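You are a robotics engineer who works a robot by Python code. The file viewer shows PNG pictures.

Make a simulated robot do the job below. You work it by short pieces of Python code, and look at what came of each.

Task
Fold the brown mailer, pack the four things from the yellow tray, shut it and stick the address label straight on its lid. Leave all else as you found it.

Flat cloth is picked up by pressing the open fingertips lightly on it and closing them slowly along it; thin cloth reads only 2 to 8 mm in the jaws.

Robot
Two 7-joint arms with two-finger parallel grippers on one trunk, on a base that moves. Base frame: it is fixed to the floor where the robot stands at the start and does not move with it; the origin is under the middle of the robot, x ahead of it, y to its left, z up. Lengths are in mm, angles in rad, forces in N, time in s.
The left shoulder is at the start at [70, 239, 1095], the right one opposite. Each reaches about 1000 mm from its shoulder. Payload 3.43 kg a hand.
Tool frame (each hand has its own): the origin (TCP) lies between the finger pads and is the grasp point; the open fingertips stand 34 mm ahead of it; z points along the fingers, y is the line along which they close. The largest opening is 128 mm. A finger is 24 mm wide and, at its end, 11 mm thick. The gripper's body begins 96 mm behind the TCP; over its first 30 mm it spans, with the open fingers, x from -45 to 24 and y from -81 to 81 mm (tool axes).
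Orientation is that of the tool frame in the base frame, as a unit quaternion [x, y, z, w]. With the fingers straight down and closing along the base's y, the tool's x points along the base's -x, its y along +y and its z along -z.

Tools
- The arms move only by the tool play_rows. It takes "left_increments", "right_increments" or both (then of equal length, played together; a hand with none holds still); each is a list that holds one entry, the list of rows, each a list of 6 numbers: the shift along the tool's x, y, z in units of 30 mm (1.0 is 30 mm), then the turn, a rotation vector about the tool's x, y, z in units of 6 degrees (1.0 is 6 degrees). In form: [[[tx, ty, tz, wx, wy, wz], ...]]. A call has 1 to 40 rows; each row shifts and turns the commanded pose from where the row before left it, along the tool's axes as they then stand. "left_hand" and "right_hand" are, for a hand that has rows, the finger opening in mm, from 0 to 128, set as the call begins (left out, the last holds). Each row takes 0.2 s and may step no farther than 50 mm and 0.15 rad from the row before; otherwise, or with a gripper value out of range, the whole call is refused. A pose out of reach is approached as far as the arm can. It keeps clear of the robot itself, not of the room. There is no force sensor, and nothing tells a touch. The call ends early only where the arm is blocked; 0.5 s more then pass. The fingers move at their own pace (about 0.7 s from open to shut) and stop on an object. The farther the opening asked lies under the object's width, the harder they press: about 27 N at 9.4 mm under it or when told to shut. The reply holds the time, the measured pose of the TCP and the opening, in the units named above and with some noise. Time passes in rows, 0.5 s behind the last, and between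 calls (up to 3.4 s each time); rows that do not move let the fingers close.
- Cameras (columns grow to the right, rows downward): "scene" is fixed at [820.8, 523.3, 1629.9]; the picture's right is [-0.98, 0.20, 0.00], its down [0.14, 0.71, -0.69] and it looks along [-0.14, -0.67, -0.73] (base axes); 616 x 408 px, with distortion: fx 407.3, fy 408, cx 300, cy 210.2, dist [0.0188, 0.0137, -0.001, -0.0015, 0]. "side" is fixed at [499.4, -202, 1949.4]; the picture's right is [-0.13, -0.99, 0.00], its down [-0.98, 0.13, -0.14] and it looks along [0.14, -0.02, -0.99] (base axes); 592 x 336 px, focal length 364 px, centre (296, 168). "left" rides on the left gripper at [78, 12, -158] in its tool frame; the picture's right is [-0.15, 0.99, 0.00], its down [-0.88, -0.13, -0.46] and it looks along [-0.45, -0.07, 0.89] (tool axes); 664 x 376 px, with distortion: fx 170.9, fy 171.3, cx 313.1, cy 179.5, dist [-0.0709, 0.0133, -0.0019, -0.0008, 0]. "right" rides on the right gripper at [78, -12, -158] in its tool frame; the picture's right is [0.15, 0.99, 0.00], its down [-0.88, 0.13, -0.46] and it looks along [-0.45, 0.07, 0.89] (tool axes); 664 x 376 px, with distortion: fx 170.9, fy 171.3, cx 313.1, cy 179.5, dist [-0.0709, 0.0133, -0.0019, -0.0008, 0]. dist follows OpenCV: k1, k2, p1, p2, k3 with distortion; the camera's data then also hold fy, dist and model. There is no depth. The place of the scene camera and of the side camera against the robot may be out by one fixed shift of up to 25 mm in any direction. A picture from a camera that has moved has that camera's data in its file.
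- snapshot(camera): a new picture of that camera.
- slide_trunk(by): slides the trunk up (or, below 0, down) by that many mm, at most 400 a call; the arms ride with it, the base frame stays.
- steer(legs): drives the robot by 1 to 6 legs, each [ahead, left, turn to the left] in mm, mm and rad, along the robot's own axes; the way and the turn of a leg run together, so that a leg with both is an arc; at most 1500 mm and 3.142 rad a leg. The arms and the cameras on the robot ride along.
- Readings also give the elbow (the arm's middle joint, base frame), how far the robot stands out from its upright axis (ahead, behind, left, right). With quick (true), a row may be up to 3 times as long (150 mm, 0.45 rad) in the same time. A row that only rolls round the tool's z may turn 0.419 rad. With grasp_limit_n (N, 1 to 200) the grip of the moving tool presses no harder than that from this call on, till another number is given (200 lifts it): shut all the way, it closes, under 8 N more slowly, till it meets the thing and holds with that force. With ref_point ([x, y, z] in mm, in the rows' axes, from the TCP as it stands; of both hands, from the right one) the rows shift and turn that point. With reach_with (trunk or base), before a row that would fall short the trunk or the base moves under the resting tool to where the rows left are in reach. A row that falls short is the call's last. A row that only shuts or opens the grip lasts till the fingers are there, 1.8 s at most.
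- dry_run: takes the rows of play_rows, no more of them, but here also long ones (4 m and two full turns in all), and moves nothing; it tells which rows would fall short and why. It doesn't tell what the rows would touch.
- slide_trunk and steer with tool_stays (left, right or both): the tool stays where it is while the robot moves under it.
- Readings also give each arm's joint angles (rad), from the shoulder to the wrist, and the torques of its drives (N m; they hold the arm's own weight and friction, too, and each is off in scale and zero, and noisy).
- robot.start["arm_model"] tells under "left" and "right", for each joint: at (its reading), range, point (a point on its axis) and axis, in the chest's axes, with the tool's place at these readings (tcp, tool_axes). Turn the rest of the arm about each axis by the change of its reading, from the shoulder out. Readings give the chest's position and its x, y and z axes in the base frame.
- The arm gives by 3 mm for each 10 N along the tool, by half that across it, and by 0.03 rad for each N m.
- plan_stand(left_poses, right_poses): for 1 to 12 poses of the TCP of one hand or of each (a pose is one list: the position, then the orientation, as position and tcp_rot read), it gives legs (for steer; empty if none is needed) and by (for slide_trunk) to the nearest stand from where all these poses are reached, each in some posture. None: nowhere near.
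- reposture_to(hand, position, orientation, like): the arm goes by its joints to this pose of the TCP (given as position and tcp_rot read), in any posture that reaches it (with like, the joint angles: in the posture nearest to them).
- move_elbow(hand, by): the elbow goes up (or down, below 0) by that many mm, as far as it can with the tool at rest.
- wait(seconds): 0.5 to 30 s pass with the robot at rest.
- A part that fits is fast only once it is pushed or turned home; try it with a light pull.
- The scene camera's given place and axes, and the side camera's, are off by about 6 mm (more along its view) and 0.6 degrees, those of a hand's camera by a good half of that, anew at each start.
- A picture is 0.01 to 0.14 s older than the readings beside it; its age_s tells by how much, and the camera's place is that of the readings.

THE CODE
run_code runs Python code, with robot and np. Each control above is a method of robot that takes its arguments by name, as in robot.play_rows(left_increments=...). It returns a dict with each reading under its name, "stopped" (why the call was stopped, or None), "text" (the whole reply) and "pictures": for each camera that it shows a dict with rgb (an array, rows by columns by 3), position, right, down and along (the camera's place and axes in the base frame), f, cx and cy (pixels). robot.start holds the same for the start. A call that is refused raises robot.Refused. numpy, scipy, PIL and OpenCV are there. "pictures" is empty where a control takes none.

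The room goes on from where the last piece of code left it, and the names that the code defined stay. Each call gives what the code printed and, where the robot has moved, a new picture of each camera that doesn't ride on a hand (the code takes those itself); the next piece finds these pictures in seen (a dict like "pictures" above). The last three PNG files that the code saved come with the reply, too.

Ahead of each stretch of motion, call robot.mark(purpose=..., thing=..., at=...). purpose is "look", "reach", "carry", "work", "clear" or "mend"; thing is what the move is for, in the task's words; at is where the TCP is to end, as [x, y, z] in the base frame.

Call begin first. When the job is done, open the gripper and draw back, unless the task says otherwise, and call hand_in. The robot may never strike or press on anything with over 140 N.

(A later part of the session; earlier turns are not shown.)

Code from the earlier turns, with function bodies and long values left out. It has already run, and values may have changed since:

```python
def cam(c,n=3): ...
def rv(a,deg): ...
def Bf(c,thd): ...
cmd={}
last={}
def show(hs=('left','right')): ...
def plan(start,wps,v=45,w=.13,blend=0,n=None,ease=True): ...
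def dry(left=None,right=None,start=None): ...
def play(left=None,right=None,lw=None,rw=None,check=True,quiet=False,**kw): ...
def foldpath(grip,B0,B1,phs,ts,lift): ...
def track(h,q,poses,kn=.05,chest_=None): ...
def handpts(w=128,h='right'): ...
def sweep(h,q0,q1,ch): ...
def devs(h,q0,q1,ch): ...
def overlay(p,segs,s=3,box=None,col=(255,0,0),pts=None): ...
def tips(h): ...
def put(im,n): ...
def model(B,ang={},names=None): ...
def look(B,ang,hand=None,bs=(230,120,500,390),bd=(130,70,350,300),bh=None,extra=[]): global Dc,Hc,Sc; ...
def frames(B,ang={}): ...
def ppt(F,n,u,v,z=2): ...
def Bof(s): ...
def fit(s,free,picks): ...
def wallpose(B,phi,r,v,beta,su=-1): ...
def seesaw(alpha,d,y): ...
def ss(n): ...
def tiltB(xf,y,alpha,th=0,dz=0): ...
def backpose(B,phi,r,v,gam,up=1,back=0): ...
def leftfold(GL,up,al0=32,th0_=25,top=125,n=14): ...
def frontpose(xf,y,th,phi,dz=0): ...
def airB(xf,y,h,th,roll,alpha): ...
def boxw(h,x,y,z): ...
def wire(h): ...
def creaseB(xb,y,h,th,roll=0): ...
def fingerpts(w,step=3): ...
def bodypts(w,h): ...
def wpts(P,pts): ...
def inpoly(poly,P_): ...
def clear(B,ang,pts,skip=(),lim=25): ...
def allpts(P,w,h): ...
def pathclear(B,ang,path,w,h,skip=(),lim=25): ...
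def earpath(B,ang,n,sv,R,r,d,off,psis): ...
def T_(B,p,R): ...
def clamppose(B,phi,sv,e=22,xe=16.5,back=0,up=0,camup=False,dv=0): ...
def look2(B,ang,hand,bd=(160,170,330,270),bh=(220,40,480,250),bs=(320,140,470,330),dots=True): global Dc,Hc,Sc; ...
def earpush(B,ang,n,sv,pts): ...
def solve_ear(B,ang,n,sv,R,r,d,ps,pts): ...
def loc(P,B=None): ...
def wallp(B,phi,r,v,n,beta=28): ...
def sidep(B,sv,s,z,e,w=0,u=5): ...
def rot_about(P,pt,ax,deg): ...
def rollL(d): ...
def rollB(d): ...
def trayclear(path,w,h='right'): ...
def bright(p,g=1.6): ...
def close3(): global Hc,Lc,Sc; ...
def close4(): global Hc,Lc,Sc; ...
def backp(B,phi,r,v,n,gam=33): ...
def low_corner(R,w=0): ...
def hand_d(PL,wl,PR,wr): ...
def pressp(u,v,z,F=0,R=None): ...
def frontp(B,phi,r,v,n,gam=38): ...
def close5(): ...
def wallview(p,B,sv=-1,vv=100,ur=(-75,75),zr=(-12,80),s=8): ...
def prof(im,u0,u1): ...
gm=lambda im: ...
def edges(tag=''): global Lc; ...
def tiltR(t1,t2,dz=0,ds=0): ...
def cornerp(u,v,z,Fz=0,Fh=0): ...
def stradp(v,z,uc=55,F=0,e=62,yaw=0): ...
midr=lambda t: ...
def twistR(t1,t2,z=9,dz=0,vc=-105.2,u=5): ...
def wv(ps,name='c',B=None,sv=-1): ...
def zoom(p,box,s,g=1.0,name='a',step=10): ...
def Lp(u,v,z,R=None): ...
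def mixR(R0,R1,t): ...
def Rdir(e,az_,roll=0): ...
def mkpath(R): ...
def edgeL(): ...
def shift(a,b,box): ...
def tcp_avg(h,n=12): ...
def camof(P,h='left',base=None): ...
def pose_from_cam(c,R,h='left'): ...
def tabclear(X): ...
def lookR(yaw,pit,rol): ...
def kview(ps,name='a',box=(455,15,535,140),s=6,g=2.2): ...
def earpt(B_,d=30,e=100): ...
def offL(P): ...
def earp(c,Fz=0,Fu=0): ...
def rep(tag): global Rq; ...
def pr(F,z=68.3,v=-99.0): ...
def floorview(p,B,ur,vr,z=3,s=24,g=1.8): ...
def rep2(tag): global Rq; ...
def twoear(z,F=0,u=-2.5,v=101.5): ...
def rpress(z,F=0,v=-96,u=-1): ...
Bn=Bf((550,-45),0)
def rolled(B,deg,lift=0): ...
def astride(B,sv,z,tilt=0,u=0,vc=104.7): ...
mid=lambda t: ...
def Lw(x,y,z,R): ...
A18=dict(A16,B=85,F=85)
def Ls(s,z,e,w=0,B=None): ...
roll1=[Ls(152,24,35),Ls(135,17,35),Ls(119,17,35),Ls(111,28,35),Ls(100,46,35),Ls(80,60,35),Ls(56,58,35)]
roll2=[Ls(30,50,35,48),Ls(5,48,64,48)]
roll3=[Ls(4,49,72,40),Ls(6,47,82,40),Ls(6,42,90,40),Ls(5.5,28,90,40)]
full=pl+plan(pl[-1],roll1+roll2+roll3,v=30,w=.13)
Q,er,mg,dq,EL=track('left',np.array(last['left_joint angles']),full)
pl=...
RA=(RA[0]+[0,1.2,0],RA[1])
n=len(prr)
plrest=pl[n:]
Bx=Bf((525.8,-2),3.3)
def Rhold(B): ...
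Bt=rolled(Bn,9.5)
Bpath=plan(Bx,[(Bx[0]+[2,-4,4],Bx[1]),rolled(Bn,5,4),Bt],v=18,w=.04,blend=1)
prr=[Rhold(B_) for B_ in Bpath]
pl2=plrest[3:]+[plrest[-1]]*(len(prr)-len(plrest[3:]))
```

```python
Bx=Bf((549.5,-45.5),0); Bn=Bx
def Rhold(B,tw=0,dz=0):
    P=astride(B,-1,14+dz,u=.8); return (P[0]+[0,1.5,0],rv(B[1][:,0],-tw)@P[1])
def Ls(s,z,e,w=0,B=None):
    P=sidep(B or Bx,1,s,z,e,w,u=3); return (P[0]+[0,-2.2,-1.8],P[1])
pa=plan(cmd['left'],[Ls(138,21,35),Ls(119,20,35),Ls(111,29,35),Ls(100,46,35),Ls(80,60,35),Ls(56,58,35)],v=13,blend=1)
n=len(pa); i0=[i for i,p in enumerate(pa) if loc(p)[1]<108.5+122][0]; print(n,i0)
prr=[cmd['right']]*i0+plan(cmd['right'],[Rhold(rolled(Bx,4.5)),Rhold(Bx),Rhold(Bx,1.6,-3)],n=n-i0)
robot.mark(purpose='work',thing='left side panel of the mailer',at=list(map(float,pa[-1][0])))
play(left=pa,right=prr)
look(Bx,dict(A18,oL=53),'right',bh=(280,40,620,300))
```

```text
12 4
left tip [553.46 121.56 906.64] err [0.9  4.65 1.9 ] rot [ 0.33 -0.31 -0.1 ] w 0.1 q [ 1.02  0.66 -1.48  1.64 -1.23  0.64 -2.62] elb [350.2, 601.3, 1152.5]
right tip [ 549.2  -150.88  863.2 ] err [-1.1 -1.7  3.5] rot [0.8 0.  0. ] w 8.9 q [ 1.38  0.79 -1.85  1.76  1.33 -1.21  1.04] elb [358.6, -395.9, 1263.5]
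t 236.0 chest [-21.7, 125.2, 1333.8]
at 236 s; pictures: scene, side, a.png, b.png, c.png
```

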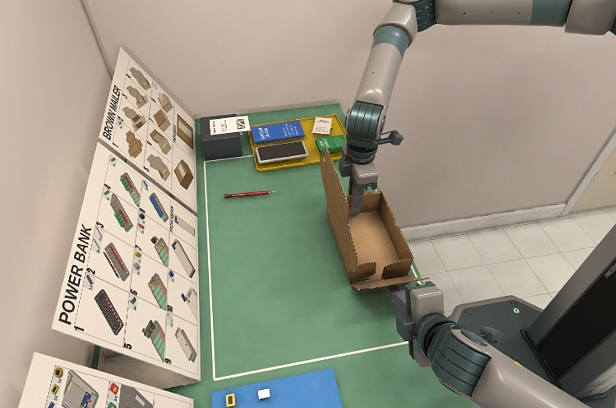

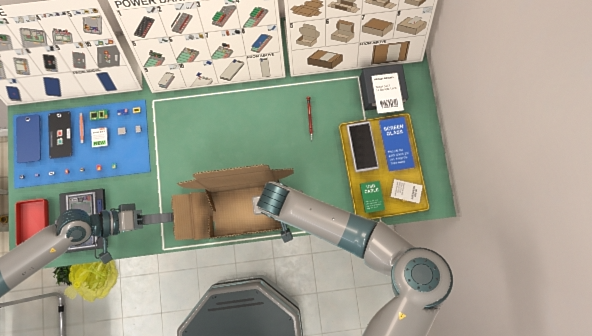

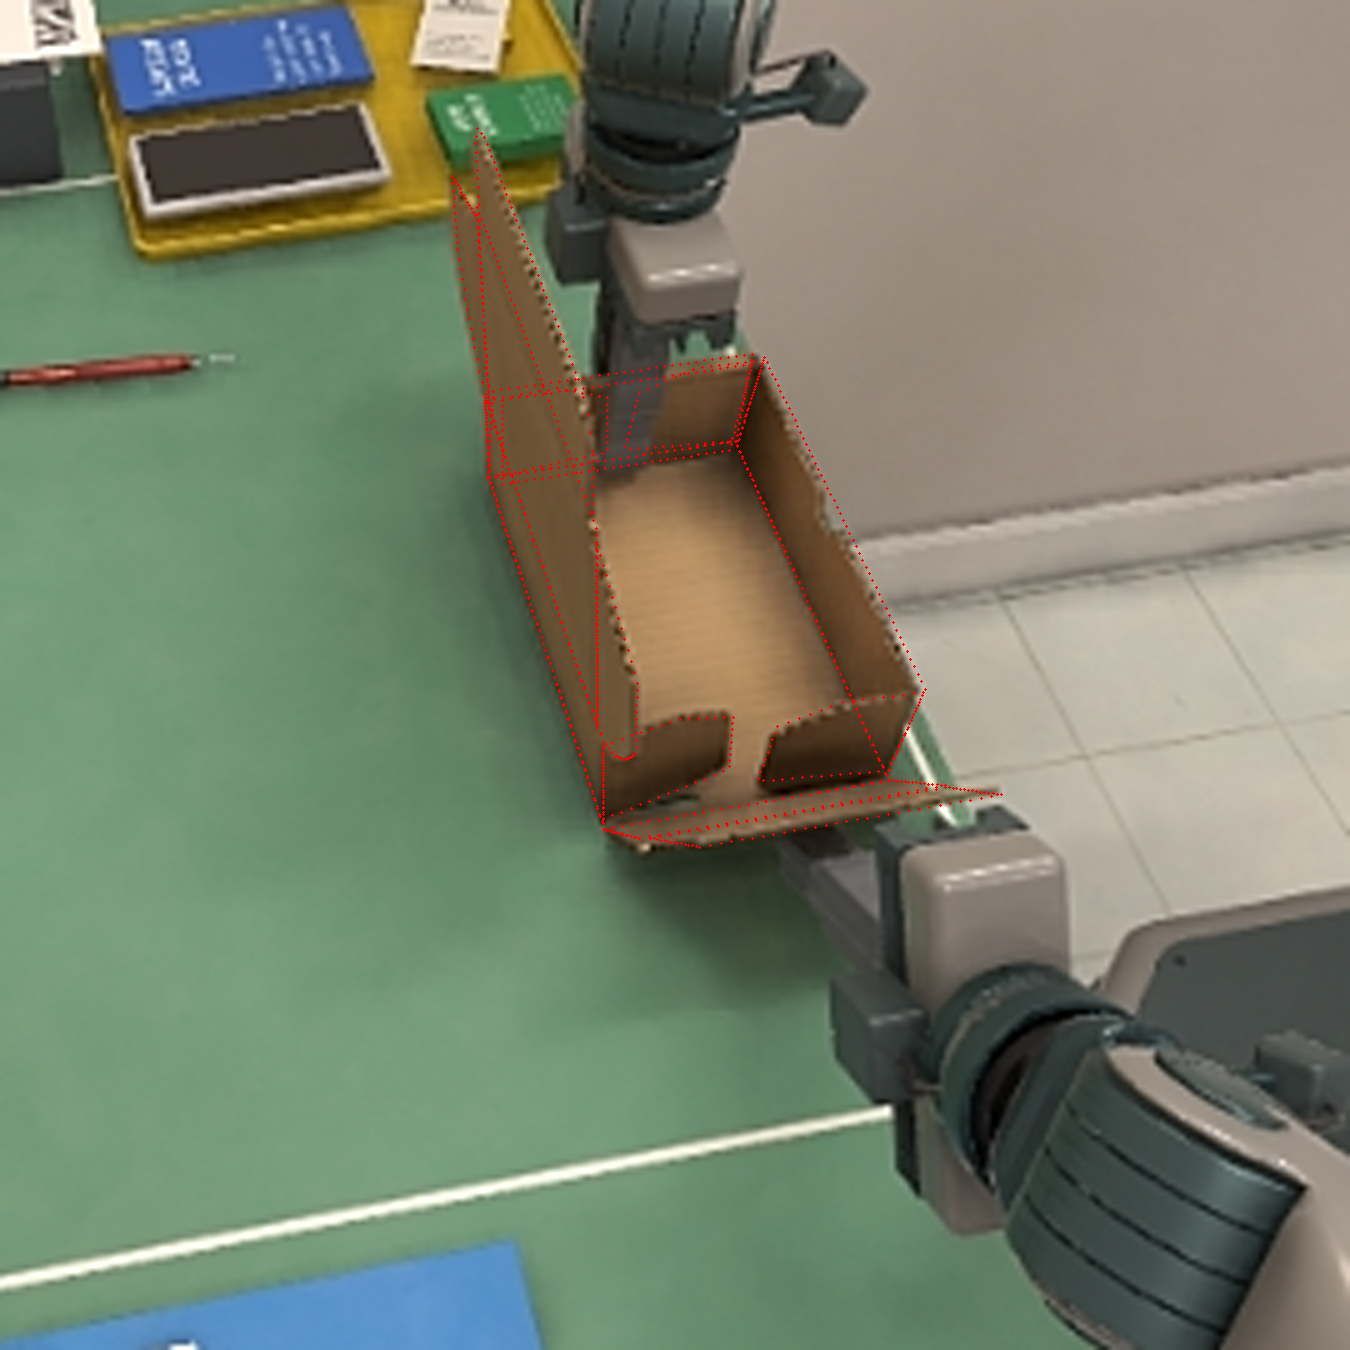

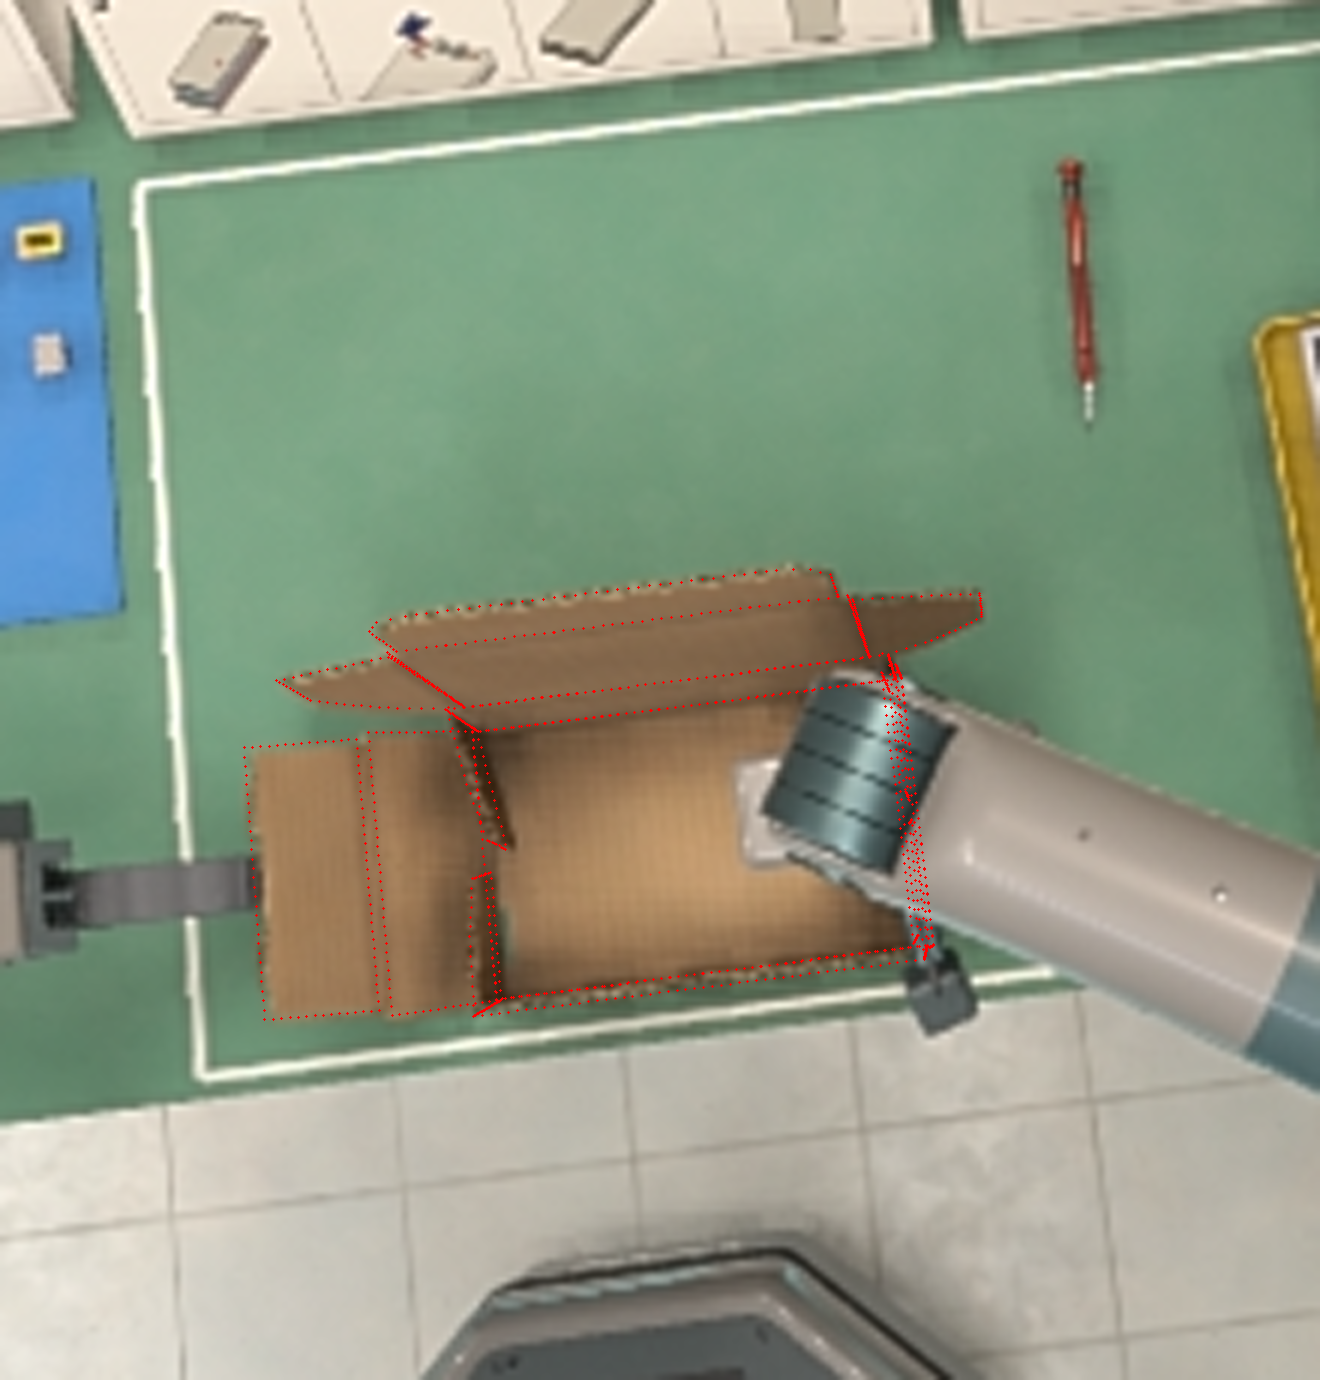

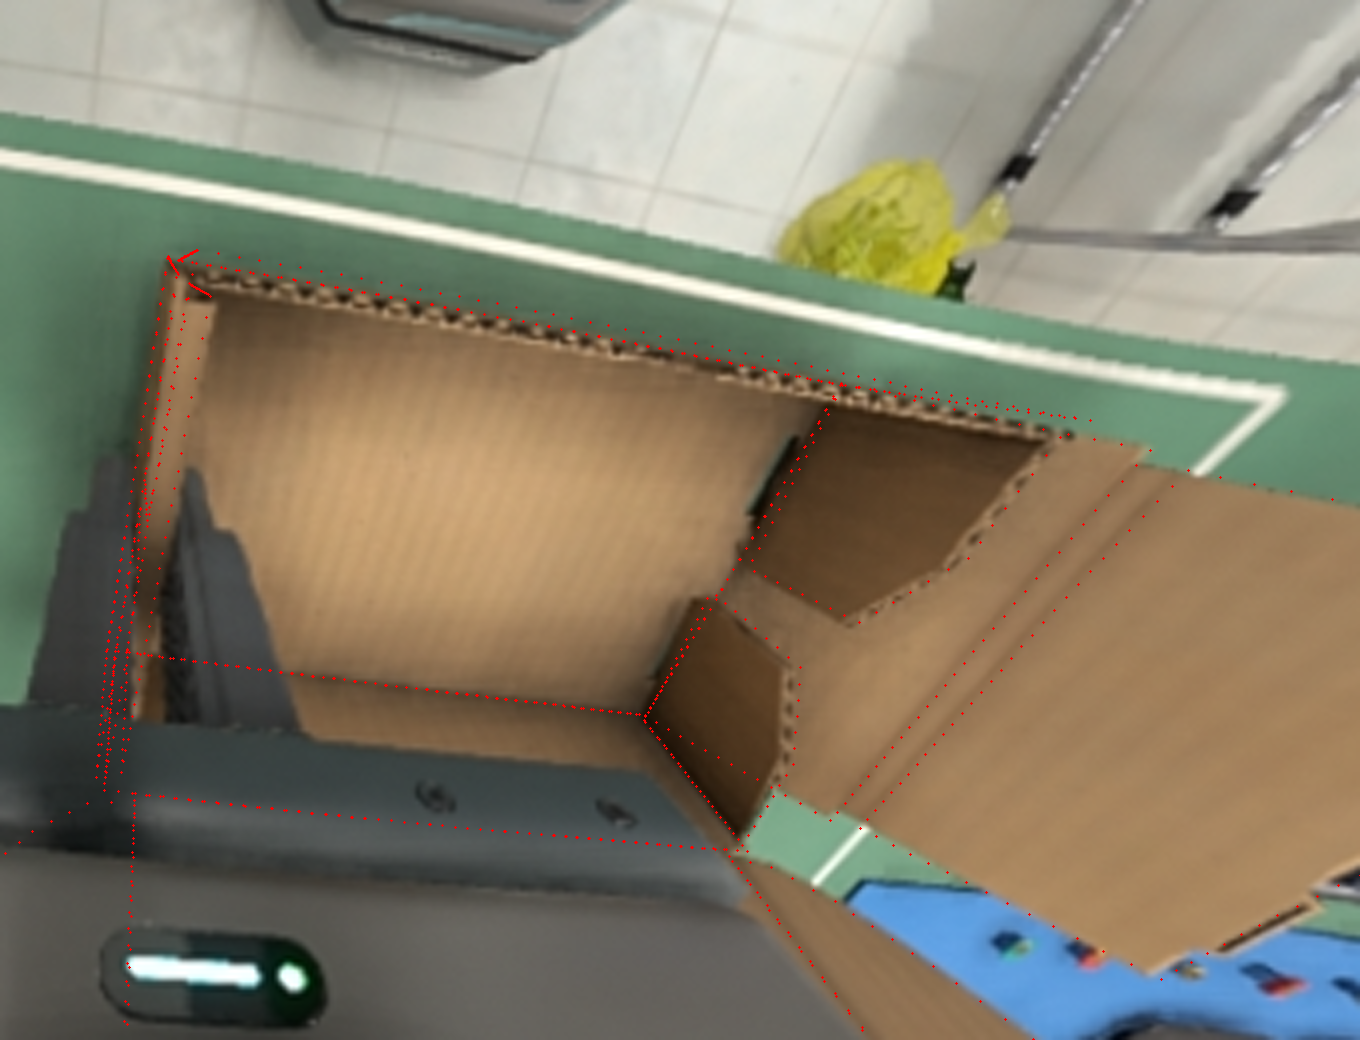

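```python
import inspect
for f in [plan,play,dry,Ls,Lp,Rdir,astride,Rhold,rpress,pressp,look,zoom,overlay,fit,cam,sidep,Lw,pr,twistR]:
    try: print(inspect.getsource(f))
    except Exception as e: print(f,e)
print(offL, Bx, A18)
show()
```

```text
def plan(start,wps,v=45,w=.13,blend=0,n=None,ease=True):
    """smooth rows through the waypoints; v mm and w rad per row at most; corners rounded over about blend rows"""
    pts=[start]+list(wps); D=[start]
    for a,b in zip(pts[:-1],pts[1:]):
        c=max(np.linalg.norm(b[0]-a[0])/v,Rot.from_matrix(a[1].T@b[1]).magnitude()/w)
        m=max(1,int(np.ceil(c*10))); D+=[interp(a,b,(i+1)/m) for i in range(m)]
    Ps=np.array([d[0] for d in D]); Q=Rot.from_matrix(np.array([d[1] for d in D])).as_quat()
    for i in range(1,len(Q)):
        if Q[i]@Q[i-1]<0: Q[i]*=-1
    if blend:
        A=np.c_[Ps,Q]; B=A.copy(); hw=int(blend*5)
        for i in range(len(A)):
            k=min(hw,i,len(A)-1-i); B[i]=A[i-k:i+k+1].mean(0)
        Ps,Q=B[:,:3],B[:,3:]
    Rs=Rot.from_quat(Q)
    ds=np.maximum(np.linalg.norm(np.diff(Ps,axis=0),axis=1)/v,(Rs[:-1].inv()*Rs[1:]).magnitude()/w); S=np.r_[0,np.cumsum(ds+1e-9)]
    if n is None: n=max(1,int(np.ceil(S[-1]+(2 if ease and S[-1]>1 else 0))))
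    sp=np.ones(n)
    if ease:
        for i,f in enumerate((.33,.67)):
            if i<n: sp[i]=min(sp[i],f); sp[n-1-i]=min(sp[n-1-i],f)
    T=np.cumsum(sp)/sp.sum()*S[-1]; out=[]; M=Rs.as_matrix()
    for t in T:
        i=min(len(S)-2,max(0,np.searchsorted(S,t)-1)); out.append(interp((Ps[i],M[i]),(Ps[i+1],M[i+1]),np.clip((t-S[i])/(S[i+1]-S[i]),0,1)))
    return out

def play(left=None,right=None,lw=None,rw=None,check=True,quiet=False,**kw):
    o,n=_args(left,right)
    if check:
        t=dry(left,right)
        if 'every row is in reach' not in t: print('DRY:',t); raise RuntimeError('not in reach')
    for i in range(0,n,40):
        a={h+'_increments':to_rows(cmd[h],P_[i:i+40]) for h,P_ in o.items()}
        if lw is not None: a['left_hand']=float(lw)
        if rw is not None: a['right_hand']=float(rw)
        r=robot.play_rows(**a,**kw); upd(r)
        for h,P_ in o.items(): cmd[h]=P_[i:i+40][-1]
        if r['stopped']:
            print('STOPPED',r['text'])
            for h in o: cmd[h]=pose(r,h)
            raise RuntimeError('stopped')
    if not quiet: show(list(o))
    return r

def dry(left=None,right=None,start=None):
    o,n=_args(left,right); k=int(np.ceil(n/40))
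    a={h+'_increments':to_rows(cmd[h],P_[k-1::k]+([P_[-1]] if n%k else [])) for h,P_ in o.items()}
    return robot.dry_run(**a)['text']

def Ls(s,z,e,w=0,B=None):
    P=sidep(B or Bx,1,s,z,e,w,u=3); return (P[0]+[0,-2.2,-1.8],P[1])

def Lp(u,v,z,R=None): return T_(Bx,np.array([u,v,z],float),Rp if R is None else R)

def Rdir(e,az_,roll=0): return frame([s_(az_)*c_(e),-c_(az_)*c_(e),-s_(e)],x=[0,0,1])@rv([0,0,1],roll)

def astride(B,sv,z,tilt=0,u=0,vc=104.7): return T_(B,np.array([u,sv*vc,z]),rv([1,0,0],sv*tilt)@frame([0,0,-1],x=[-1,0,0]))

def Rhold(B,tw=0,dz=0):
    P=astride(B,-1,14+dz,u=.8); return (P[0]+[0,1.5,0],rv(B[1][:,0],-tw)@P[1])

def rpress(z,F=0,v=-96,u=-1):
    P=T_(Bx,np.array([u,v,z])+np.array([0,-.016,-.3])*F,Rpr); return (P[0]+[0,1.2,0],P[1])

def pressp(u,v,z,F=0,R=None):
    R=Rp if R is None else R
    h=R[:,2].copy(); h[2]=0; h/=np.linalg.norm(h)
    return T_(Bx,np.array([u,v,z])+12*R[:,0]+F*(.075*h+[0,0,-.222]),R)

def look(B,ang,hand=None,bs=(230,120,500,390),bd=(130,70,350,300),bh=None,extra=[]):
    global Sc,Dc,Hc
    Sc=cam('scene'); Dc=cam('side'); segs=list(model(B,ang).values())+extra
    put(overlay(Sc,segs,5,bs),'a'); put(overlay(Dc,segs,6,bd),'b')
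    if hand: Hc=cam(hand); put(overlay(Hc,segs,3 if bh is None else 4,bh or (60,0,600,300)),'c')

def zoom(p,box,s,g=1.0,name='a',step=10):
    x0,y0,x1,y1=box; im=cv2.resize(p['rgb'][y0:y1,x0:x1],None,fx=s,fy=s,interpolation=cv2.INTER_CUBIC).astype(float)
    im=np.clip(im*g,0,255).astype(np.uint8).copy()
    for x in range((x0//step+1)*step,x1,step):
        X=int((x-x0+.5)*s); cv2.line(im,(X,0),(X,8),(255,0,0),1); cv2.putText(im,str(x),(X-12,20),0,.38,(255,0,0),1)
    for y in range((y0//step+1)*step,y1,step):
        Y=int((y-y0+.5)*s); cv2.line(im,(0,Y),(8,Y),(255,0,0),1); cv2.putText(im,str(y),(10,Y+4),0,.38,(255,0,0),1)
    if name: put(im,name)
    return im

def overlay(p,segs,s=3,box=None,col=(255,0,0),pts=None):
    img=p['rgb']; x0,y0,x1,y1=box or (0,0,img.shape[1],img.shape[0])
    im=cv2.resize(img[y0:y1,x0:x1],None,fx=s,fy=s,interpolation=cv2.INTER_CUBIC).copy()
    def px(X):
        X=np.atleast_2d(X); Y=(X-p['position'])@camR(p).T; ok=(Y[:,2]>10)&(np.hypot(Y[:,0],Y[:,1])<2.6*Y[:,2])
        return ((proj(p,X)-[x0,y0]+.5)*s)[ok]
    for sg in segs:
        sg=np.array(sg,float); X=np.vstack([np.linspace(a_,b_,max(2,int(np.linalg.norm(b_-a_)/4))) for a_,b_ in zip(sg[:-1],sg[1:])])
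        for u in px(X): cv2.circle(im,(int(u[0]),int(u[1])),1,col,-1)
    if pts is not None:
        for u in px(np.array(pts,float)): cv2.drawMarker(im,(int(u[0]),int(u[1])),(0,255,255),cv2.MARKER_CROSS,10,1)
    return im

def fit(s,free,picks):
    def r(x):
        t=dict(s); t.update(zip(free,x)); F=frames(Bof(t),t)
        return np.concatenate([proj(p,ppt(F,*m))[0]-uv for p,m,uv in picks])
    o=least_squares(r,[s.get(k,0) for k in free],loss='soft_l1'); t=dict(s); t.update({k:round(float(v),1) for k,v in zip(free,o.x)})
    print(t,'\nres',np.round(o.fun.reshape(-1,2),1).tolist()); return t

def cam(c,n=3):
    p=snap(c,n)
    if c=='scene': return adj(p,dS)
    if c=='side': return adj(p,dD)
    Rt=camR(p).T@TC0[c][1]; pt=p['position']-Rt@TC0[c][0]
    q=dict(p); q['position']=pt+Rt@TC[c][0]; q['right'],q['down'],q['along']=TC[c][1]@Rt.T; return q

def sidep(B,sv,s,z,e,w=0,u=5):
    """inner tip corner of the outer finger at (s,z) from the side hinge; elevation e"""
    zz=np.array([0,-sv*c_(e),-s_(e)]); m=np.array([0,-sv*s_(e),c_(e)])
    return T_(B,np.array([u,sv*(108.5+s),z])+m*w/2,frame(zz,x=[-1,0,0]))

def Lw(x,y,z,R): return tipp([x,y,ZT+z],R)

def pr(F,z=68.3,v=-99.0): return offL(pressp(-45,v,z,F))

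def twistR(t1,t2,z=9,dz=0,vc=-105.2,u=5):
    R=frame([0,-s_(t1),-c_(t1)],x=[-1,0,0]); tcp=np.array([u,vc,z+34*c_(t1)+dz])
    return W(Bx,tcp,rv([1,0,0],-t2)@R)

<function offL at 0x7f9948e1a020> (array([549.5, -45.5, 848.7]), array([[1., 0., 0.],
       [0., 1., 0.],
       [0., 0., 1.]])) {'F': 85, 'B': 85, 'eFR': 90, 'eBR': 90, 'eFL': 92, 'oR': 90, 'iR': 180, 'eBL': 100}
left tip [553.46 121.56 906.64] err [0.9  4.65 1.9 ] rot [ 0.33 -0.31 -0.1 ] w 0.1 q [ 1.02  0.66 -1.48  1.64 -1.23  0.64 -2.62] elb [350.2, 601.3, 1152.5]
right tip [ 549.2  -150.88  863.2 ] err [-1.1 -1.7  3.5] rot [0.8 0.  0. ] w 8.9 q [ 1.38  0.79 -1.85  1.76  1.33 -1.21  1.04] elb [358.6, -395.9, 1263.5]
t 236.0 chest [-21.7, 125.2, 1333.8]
at 236 s; pictures: none, as the robot has not moved
```

```python
A=dict(A18,oL=53,iL=0)
look(Bx,A,'left')
```

```text
at 236 s; pictures: a.png, b.png, c.png
```

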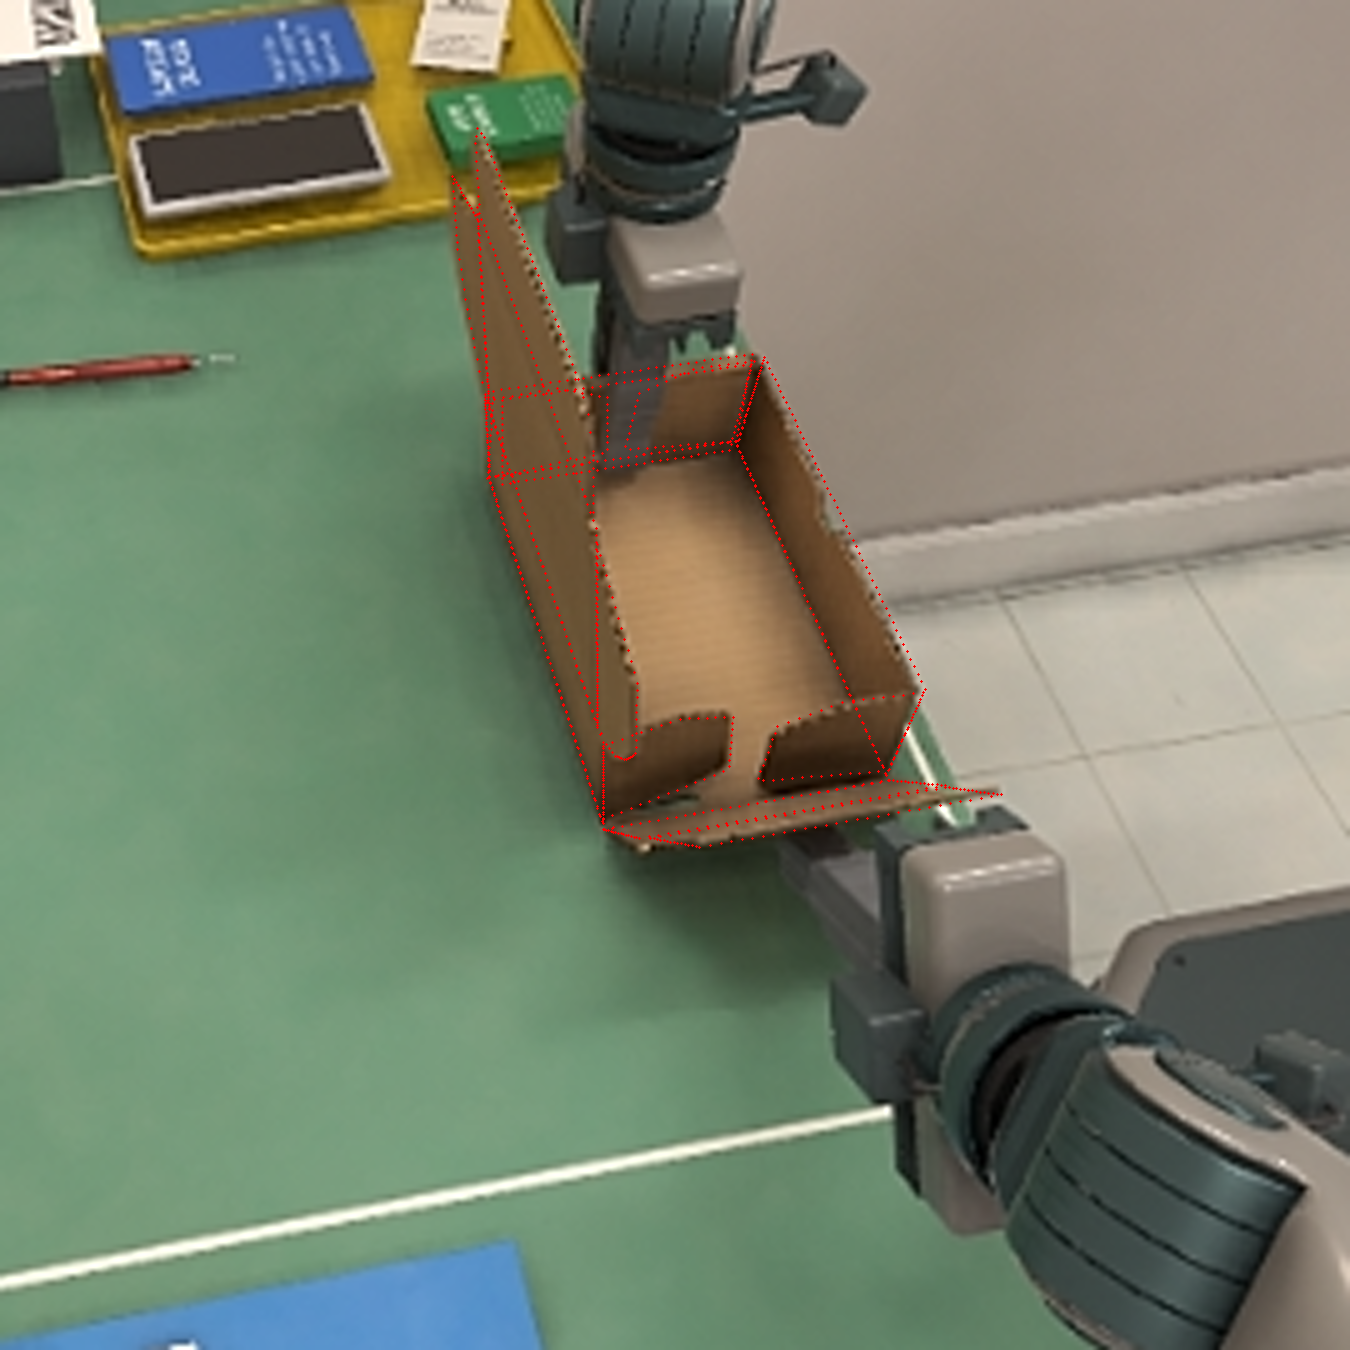

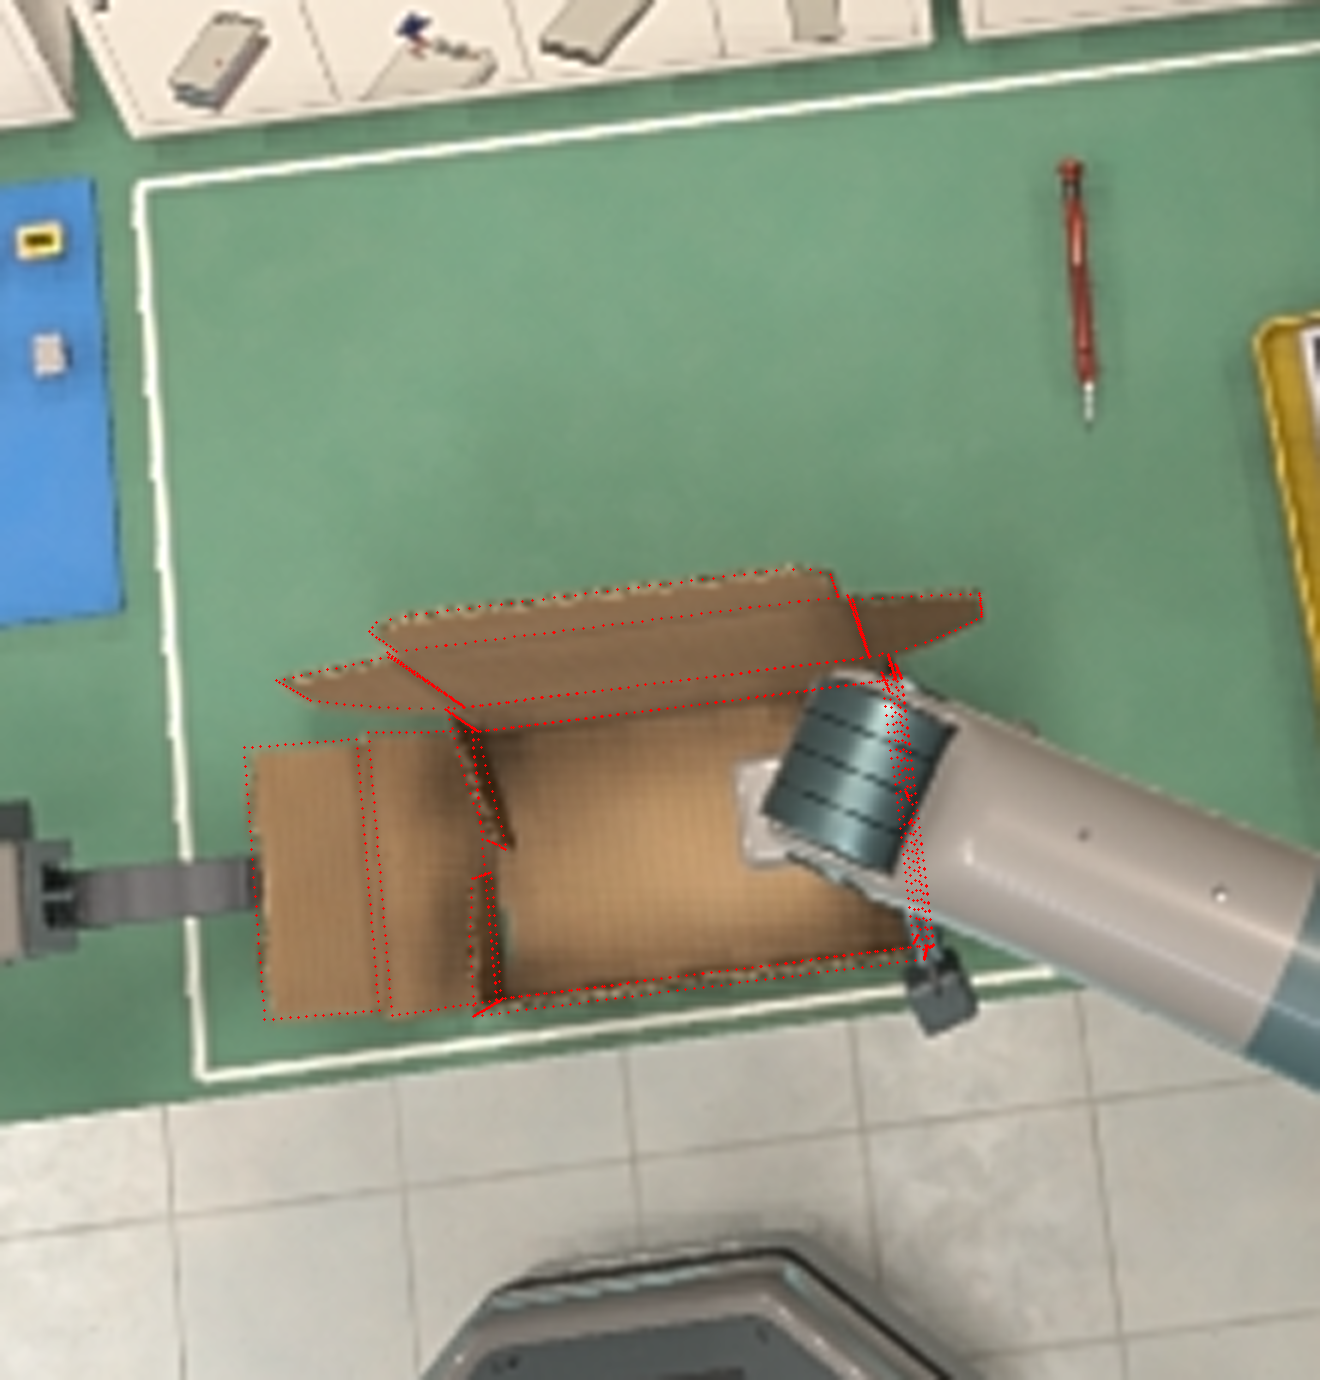

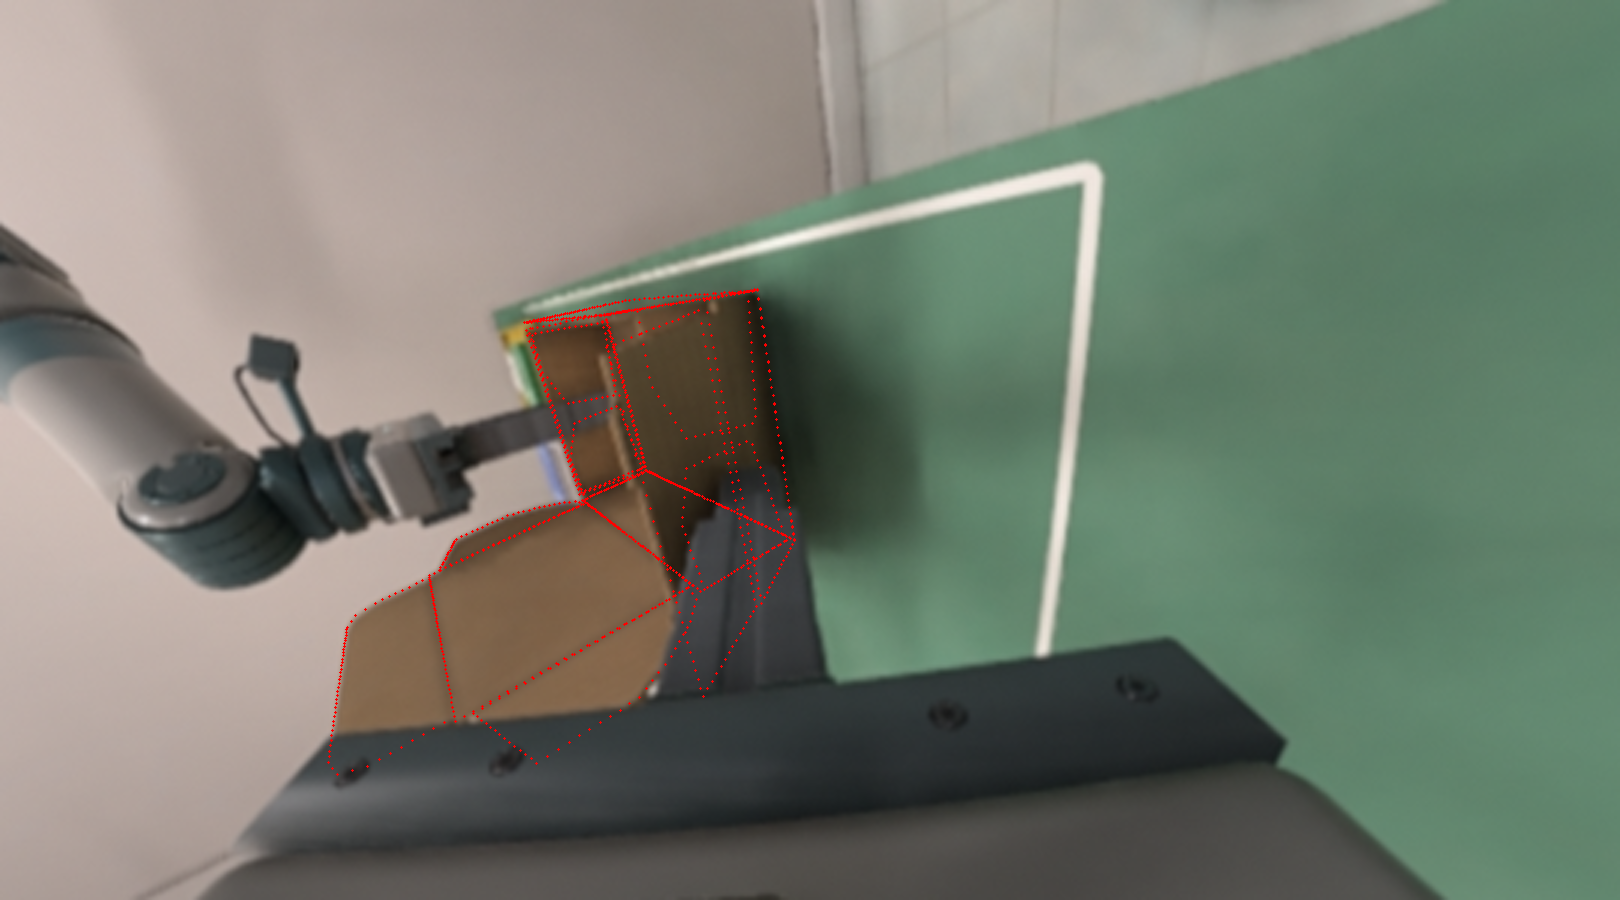

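```python
p=plan(cmd['left'],[Ls(30,50,35,48),Ls(5,48,64,48)],v=14,w=.08,blend=1)
print(len(p),dry(left=p))
robot.mark(purpose='work',thing='brown mailer: left side wall',at=p[-1][0].round().tolist())
play(left=p,lw=48,grasp_limit_n=200)
A=dict(A18,oL=88,iL=70)
look(Bx,A,'left')
```

```text
12 every row is in reach
left tip [554.    45.99 907.44] err [1.5  1.77 2.02] rot [-0.02  0.    0.  ] w 48.0 q [ 1.37  0.33 -1.79  1.64 -1.67  0.87 -1.84] elb [451.2, 475.6, 1248.3]
t 238.7 chest [-21.9, 124.2, 1336.7]
at 239 s; pictures: scene, side, a.png, b.png, c.png
```

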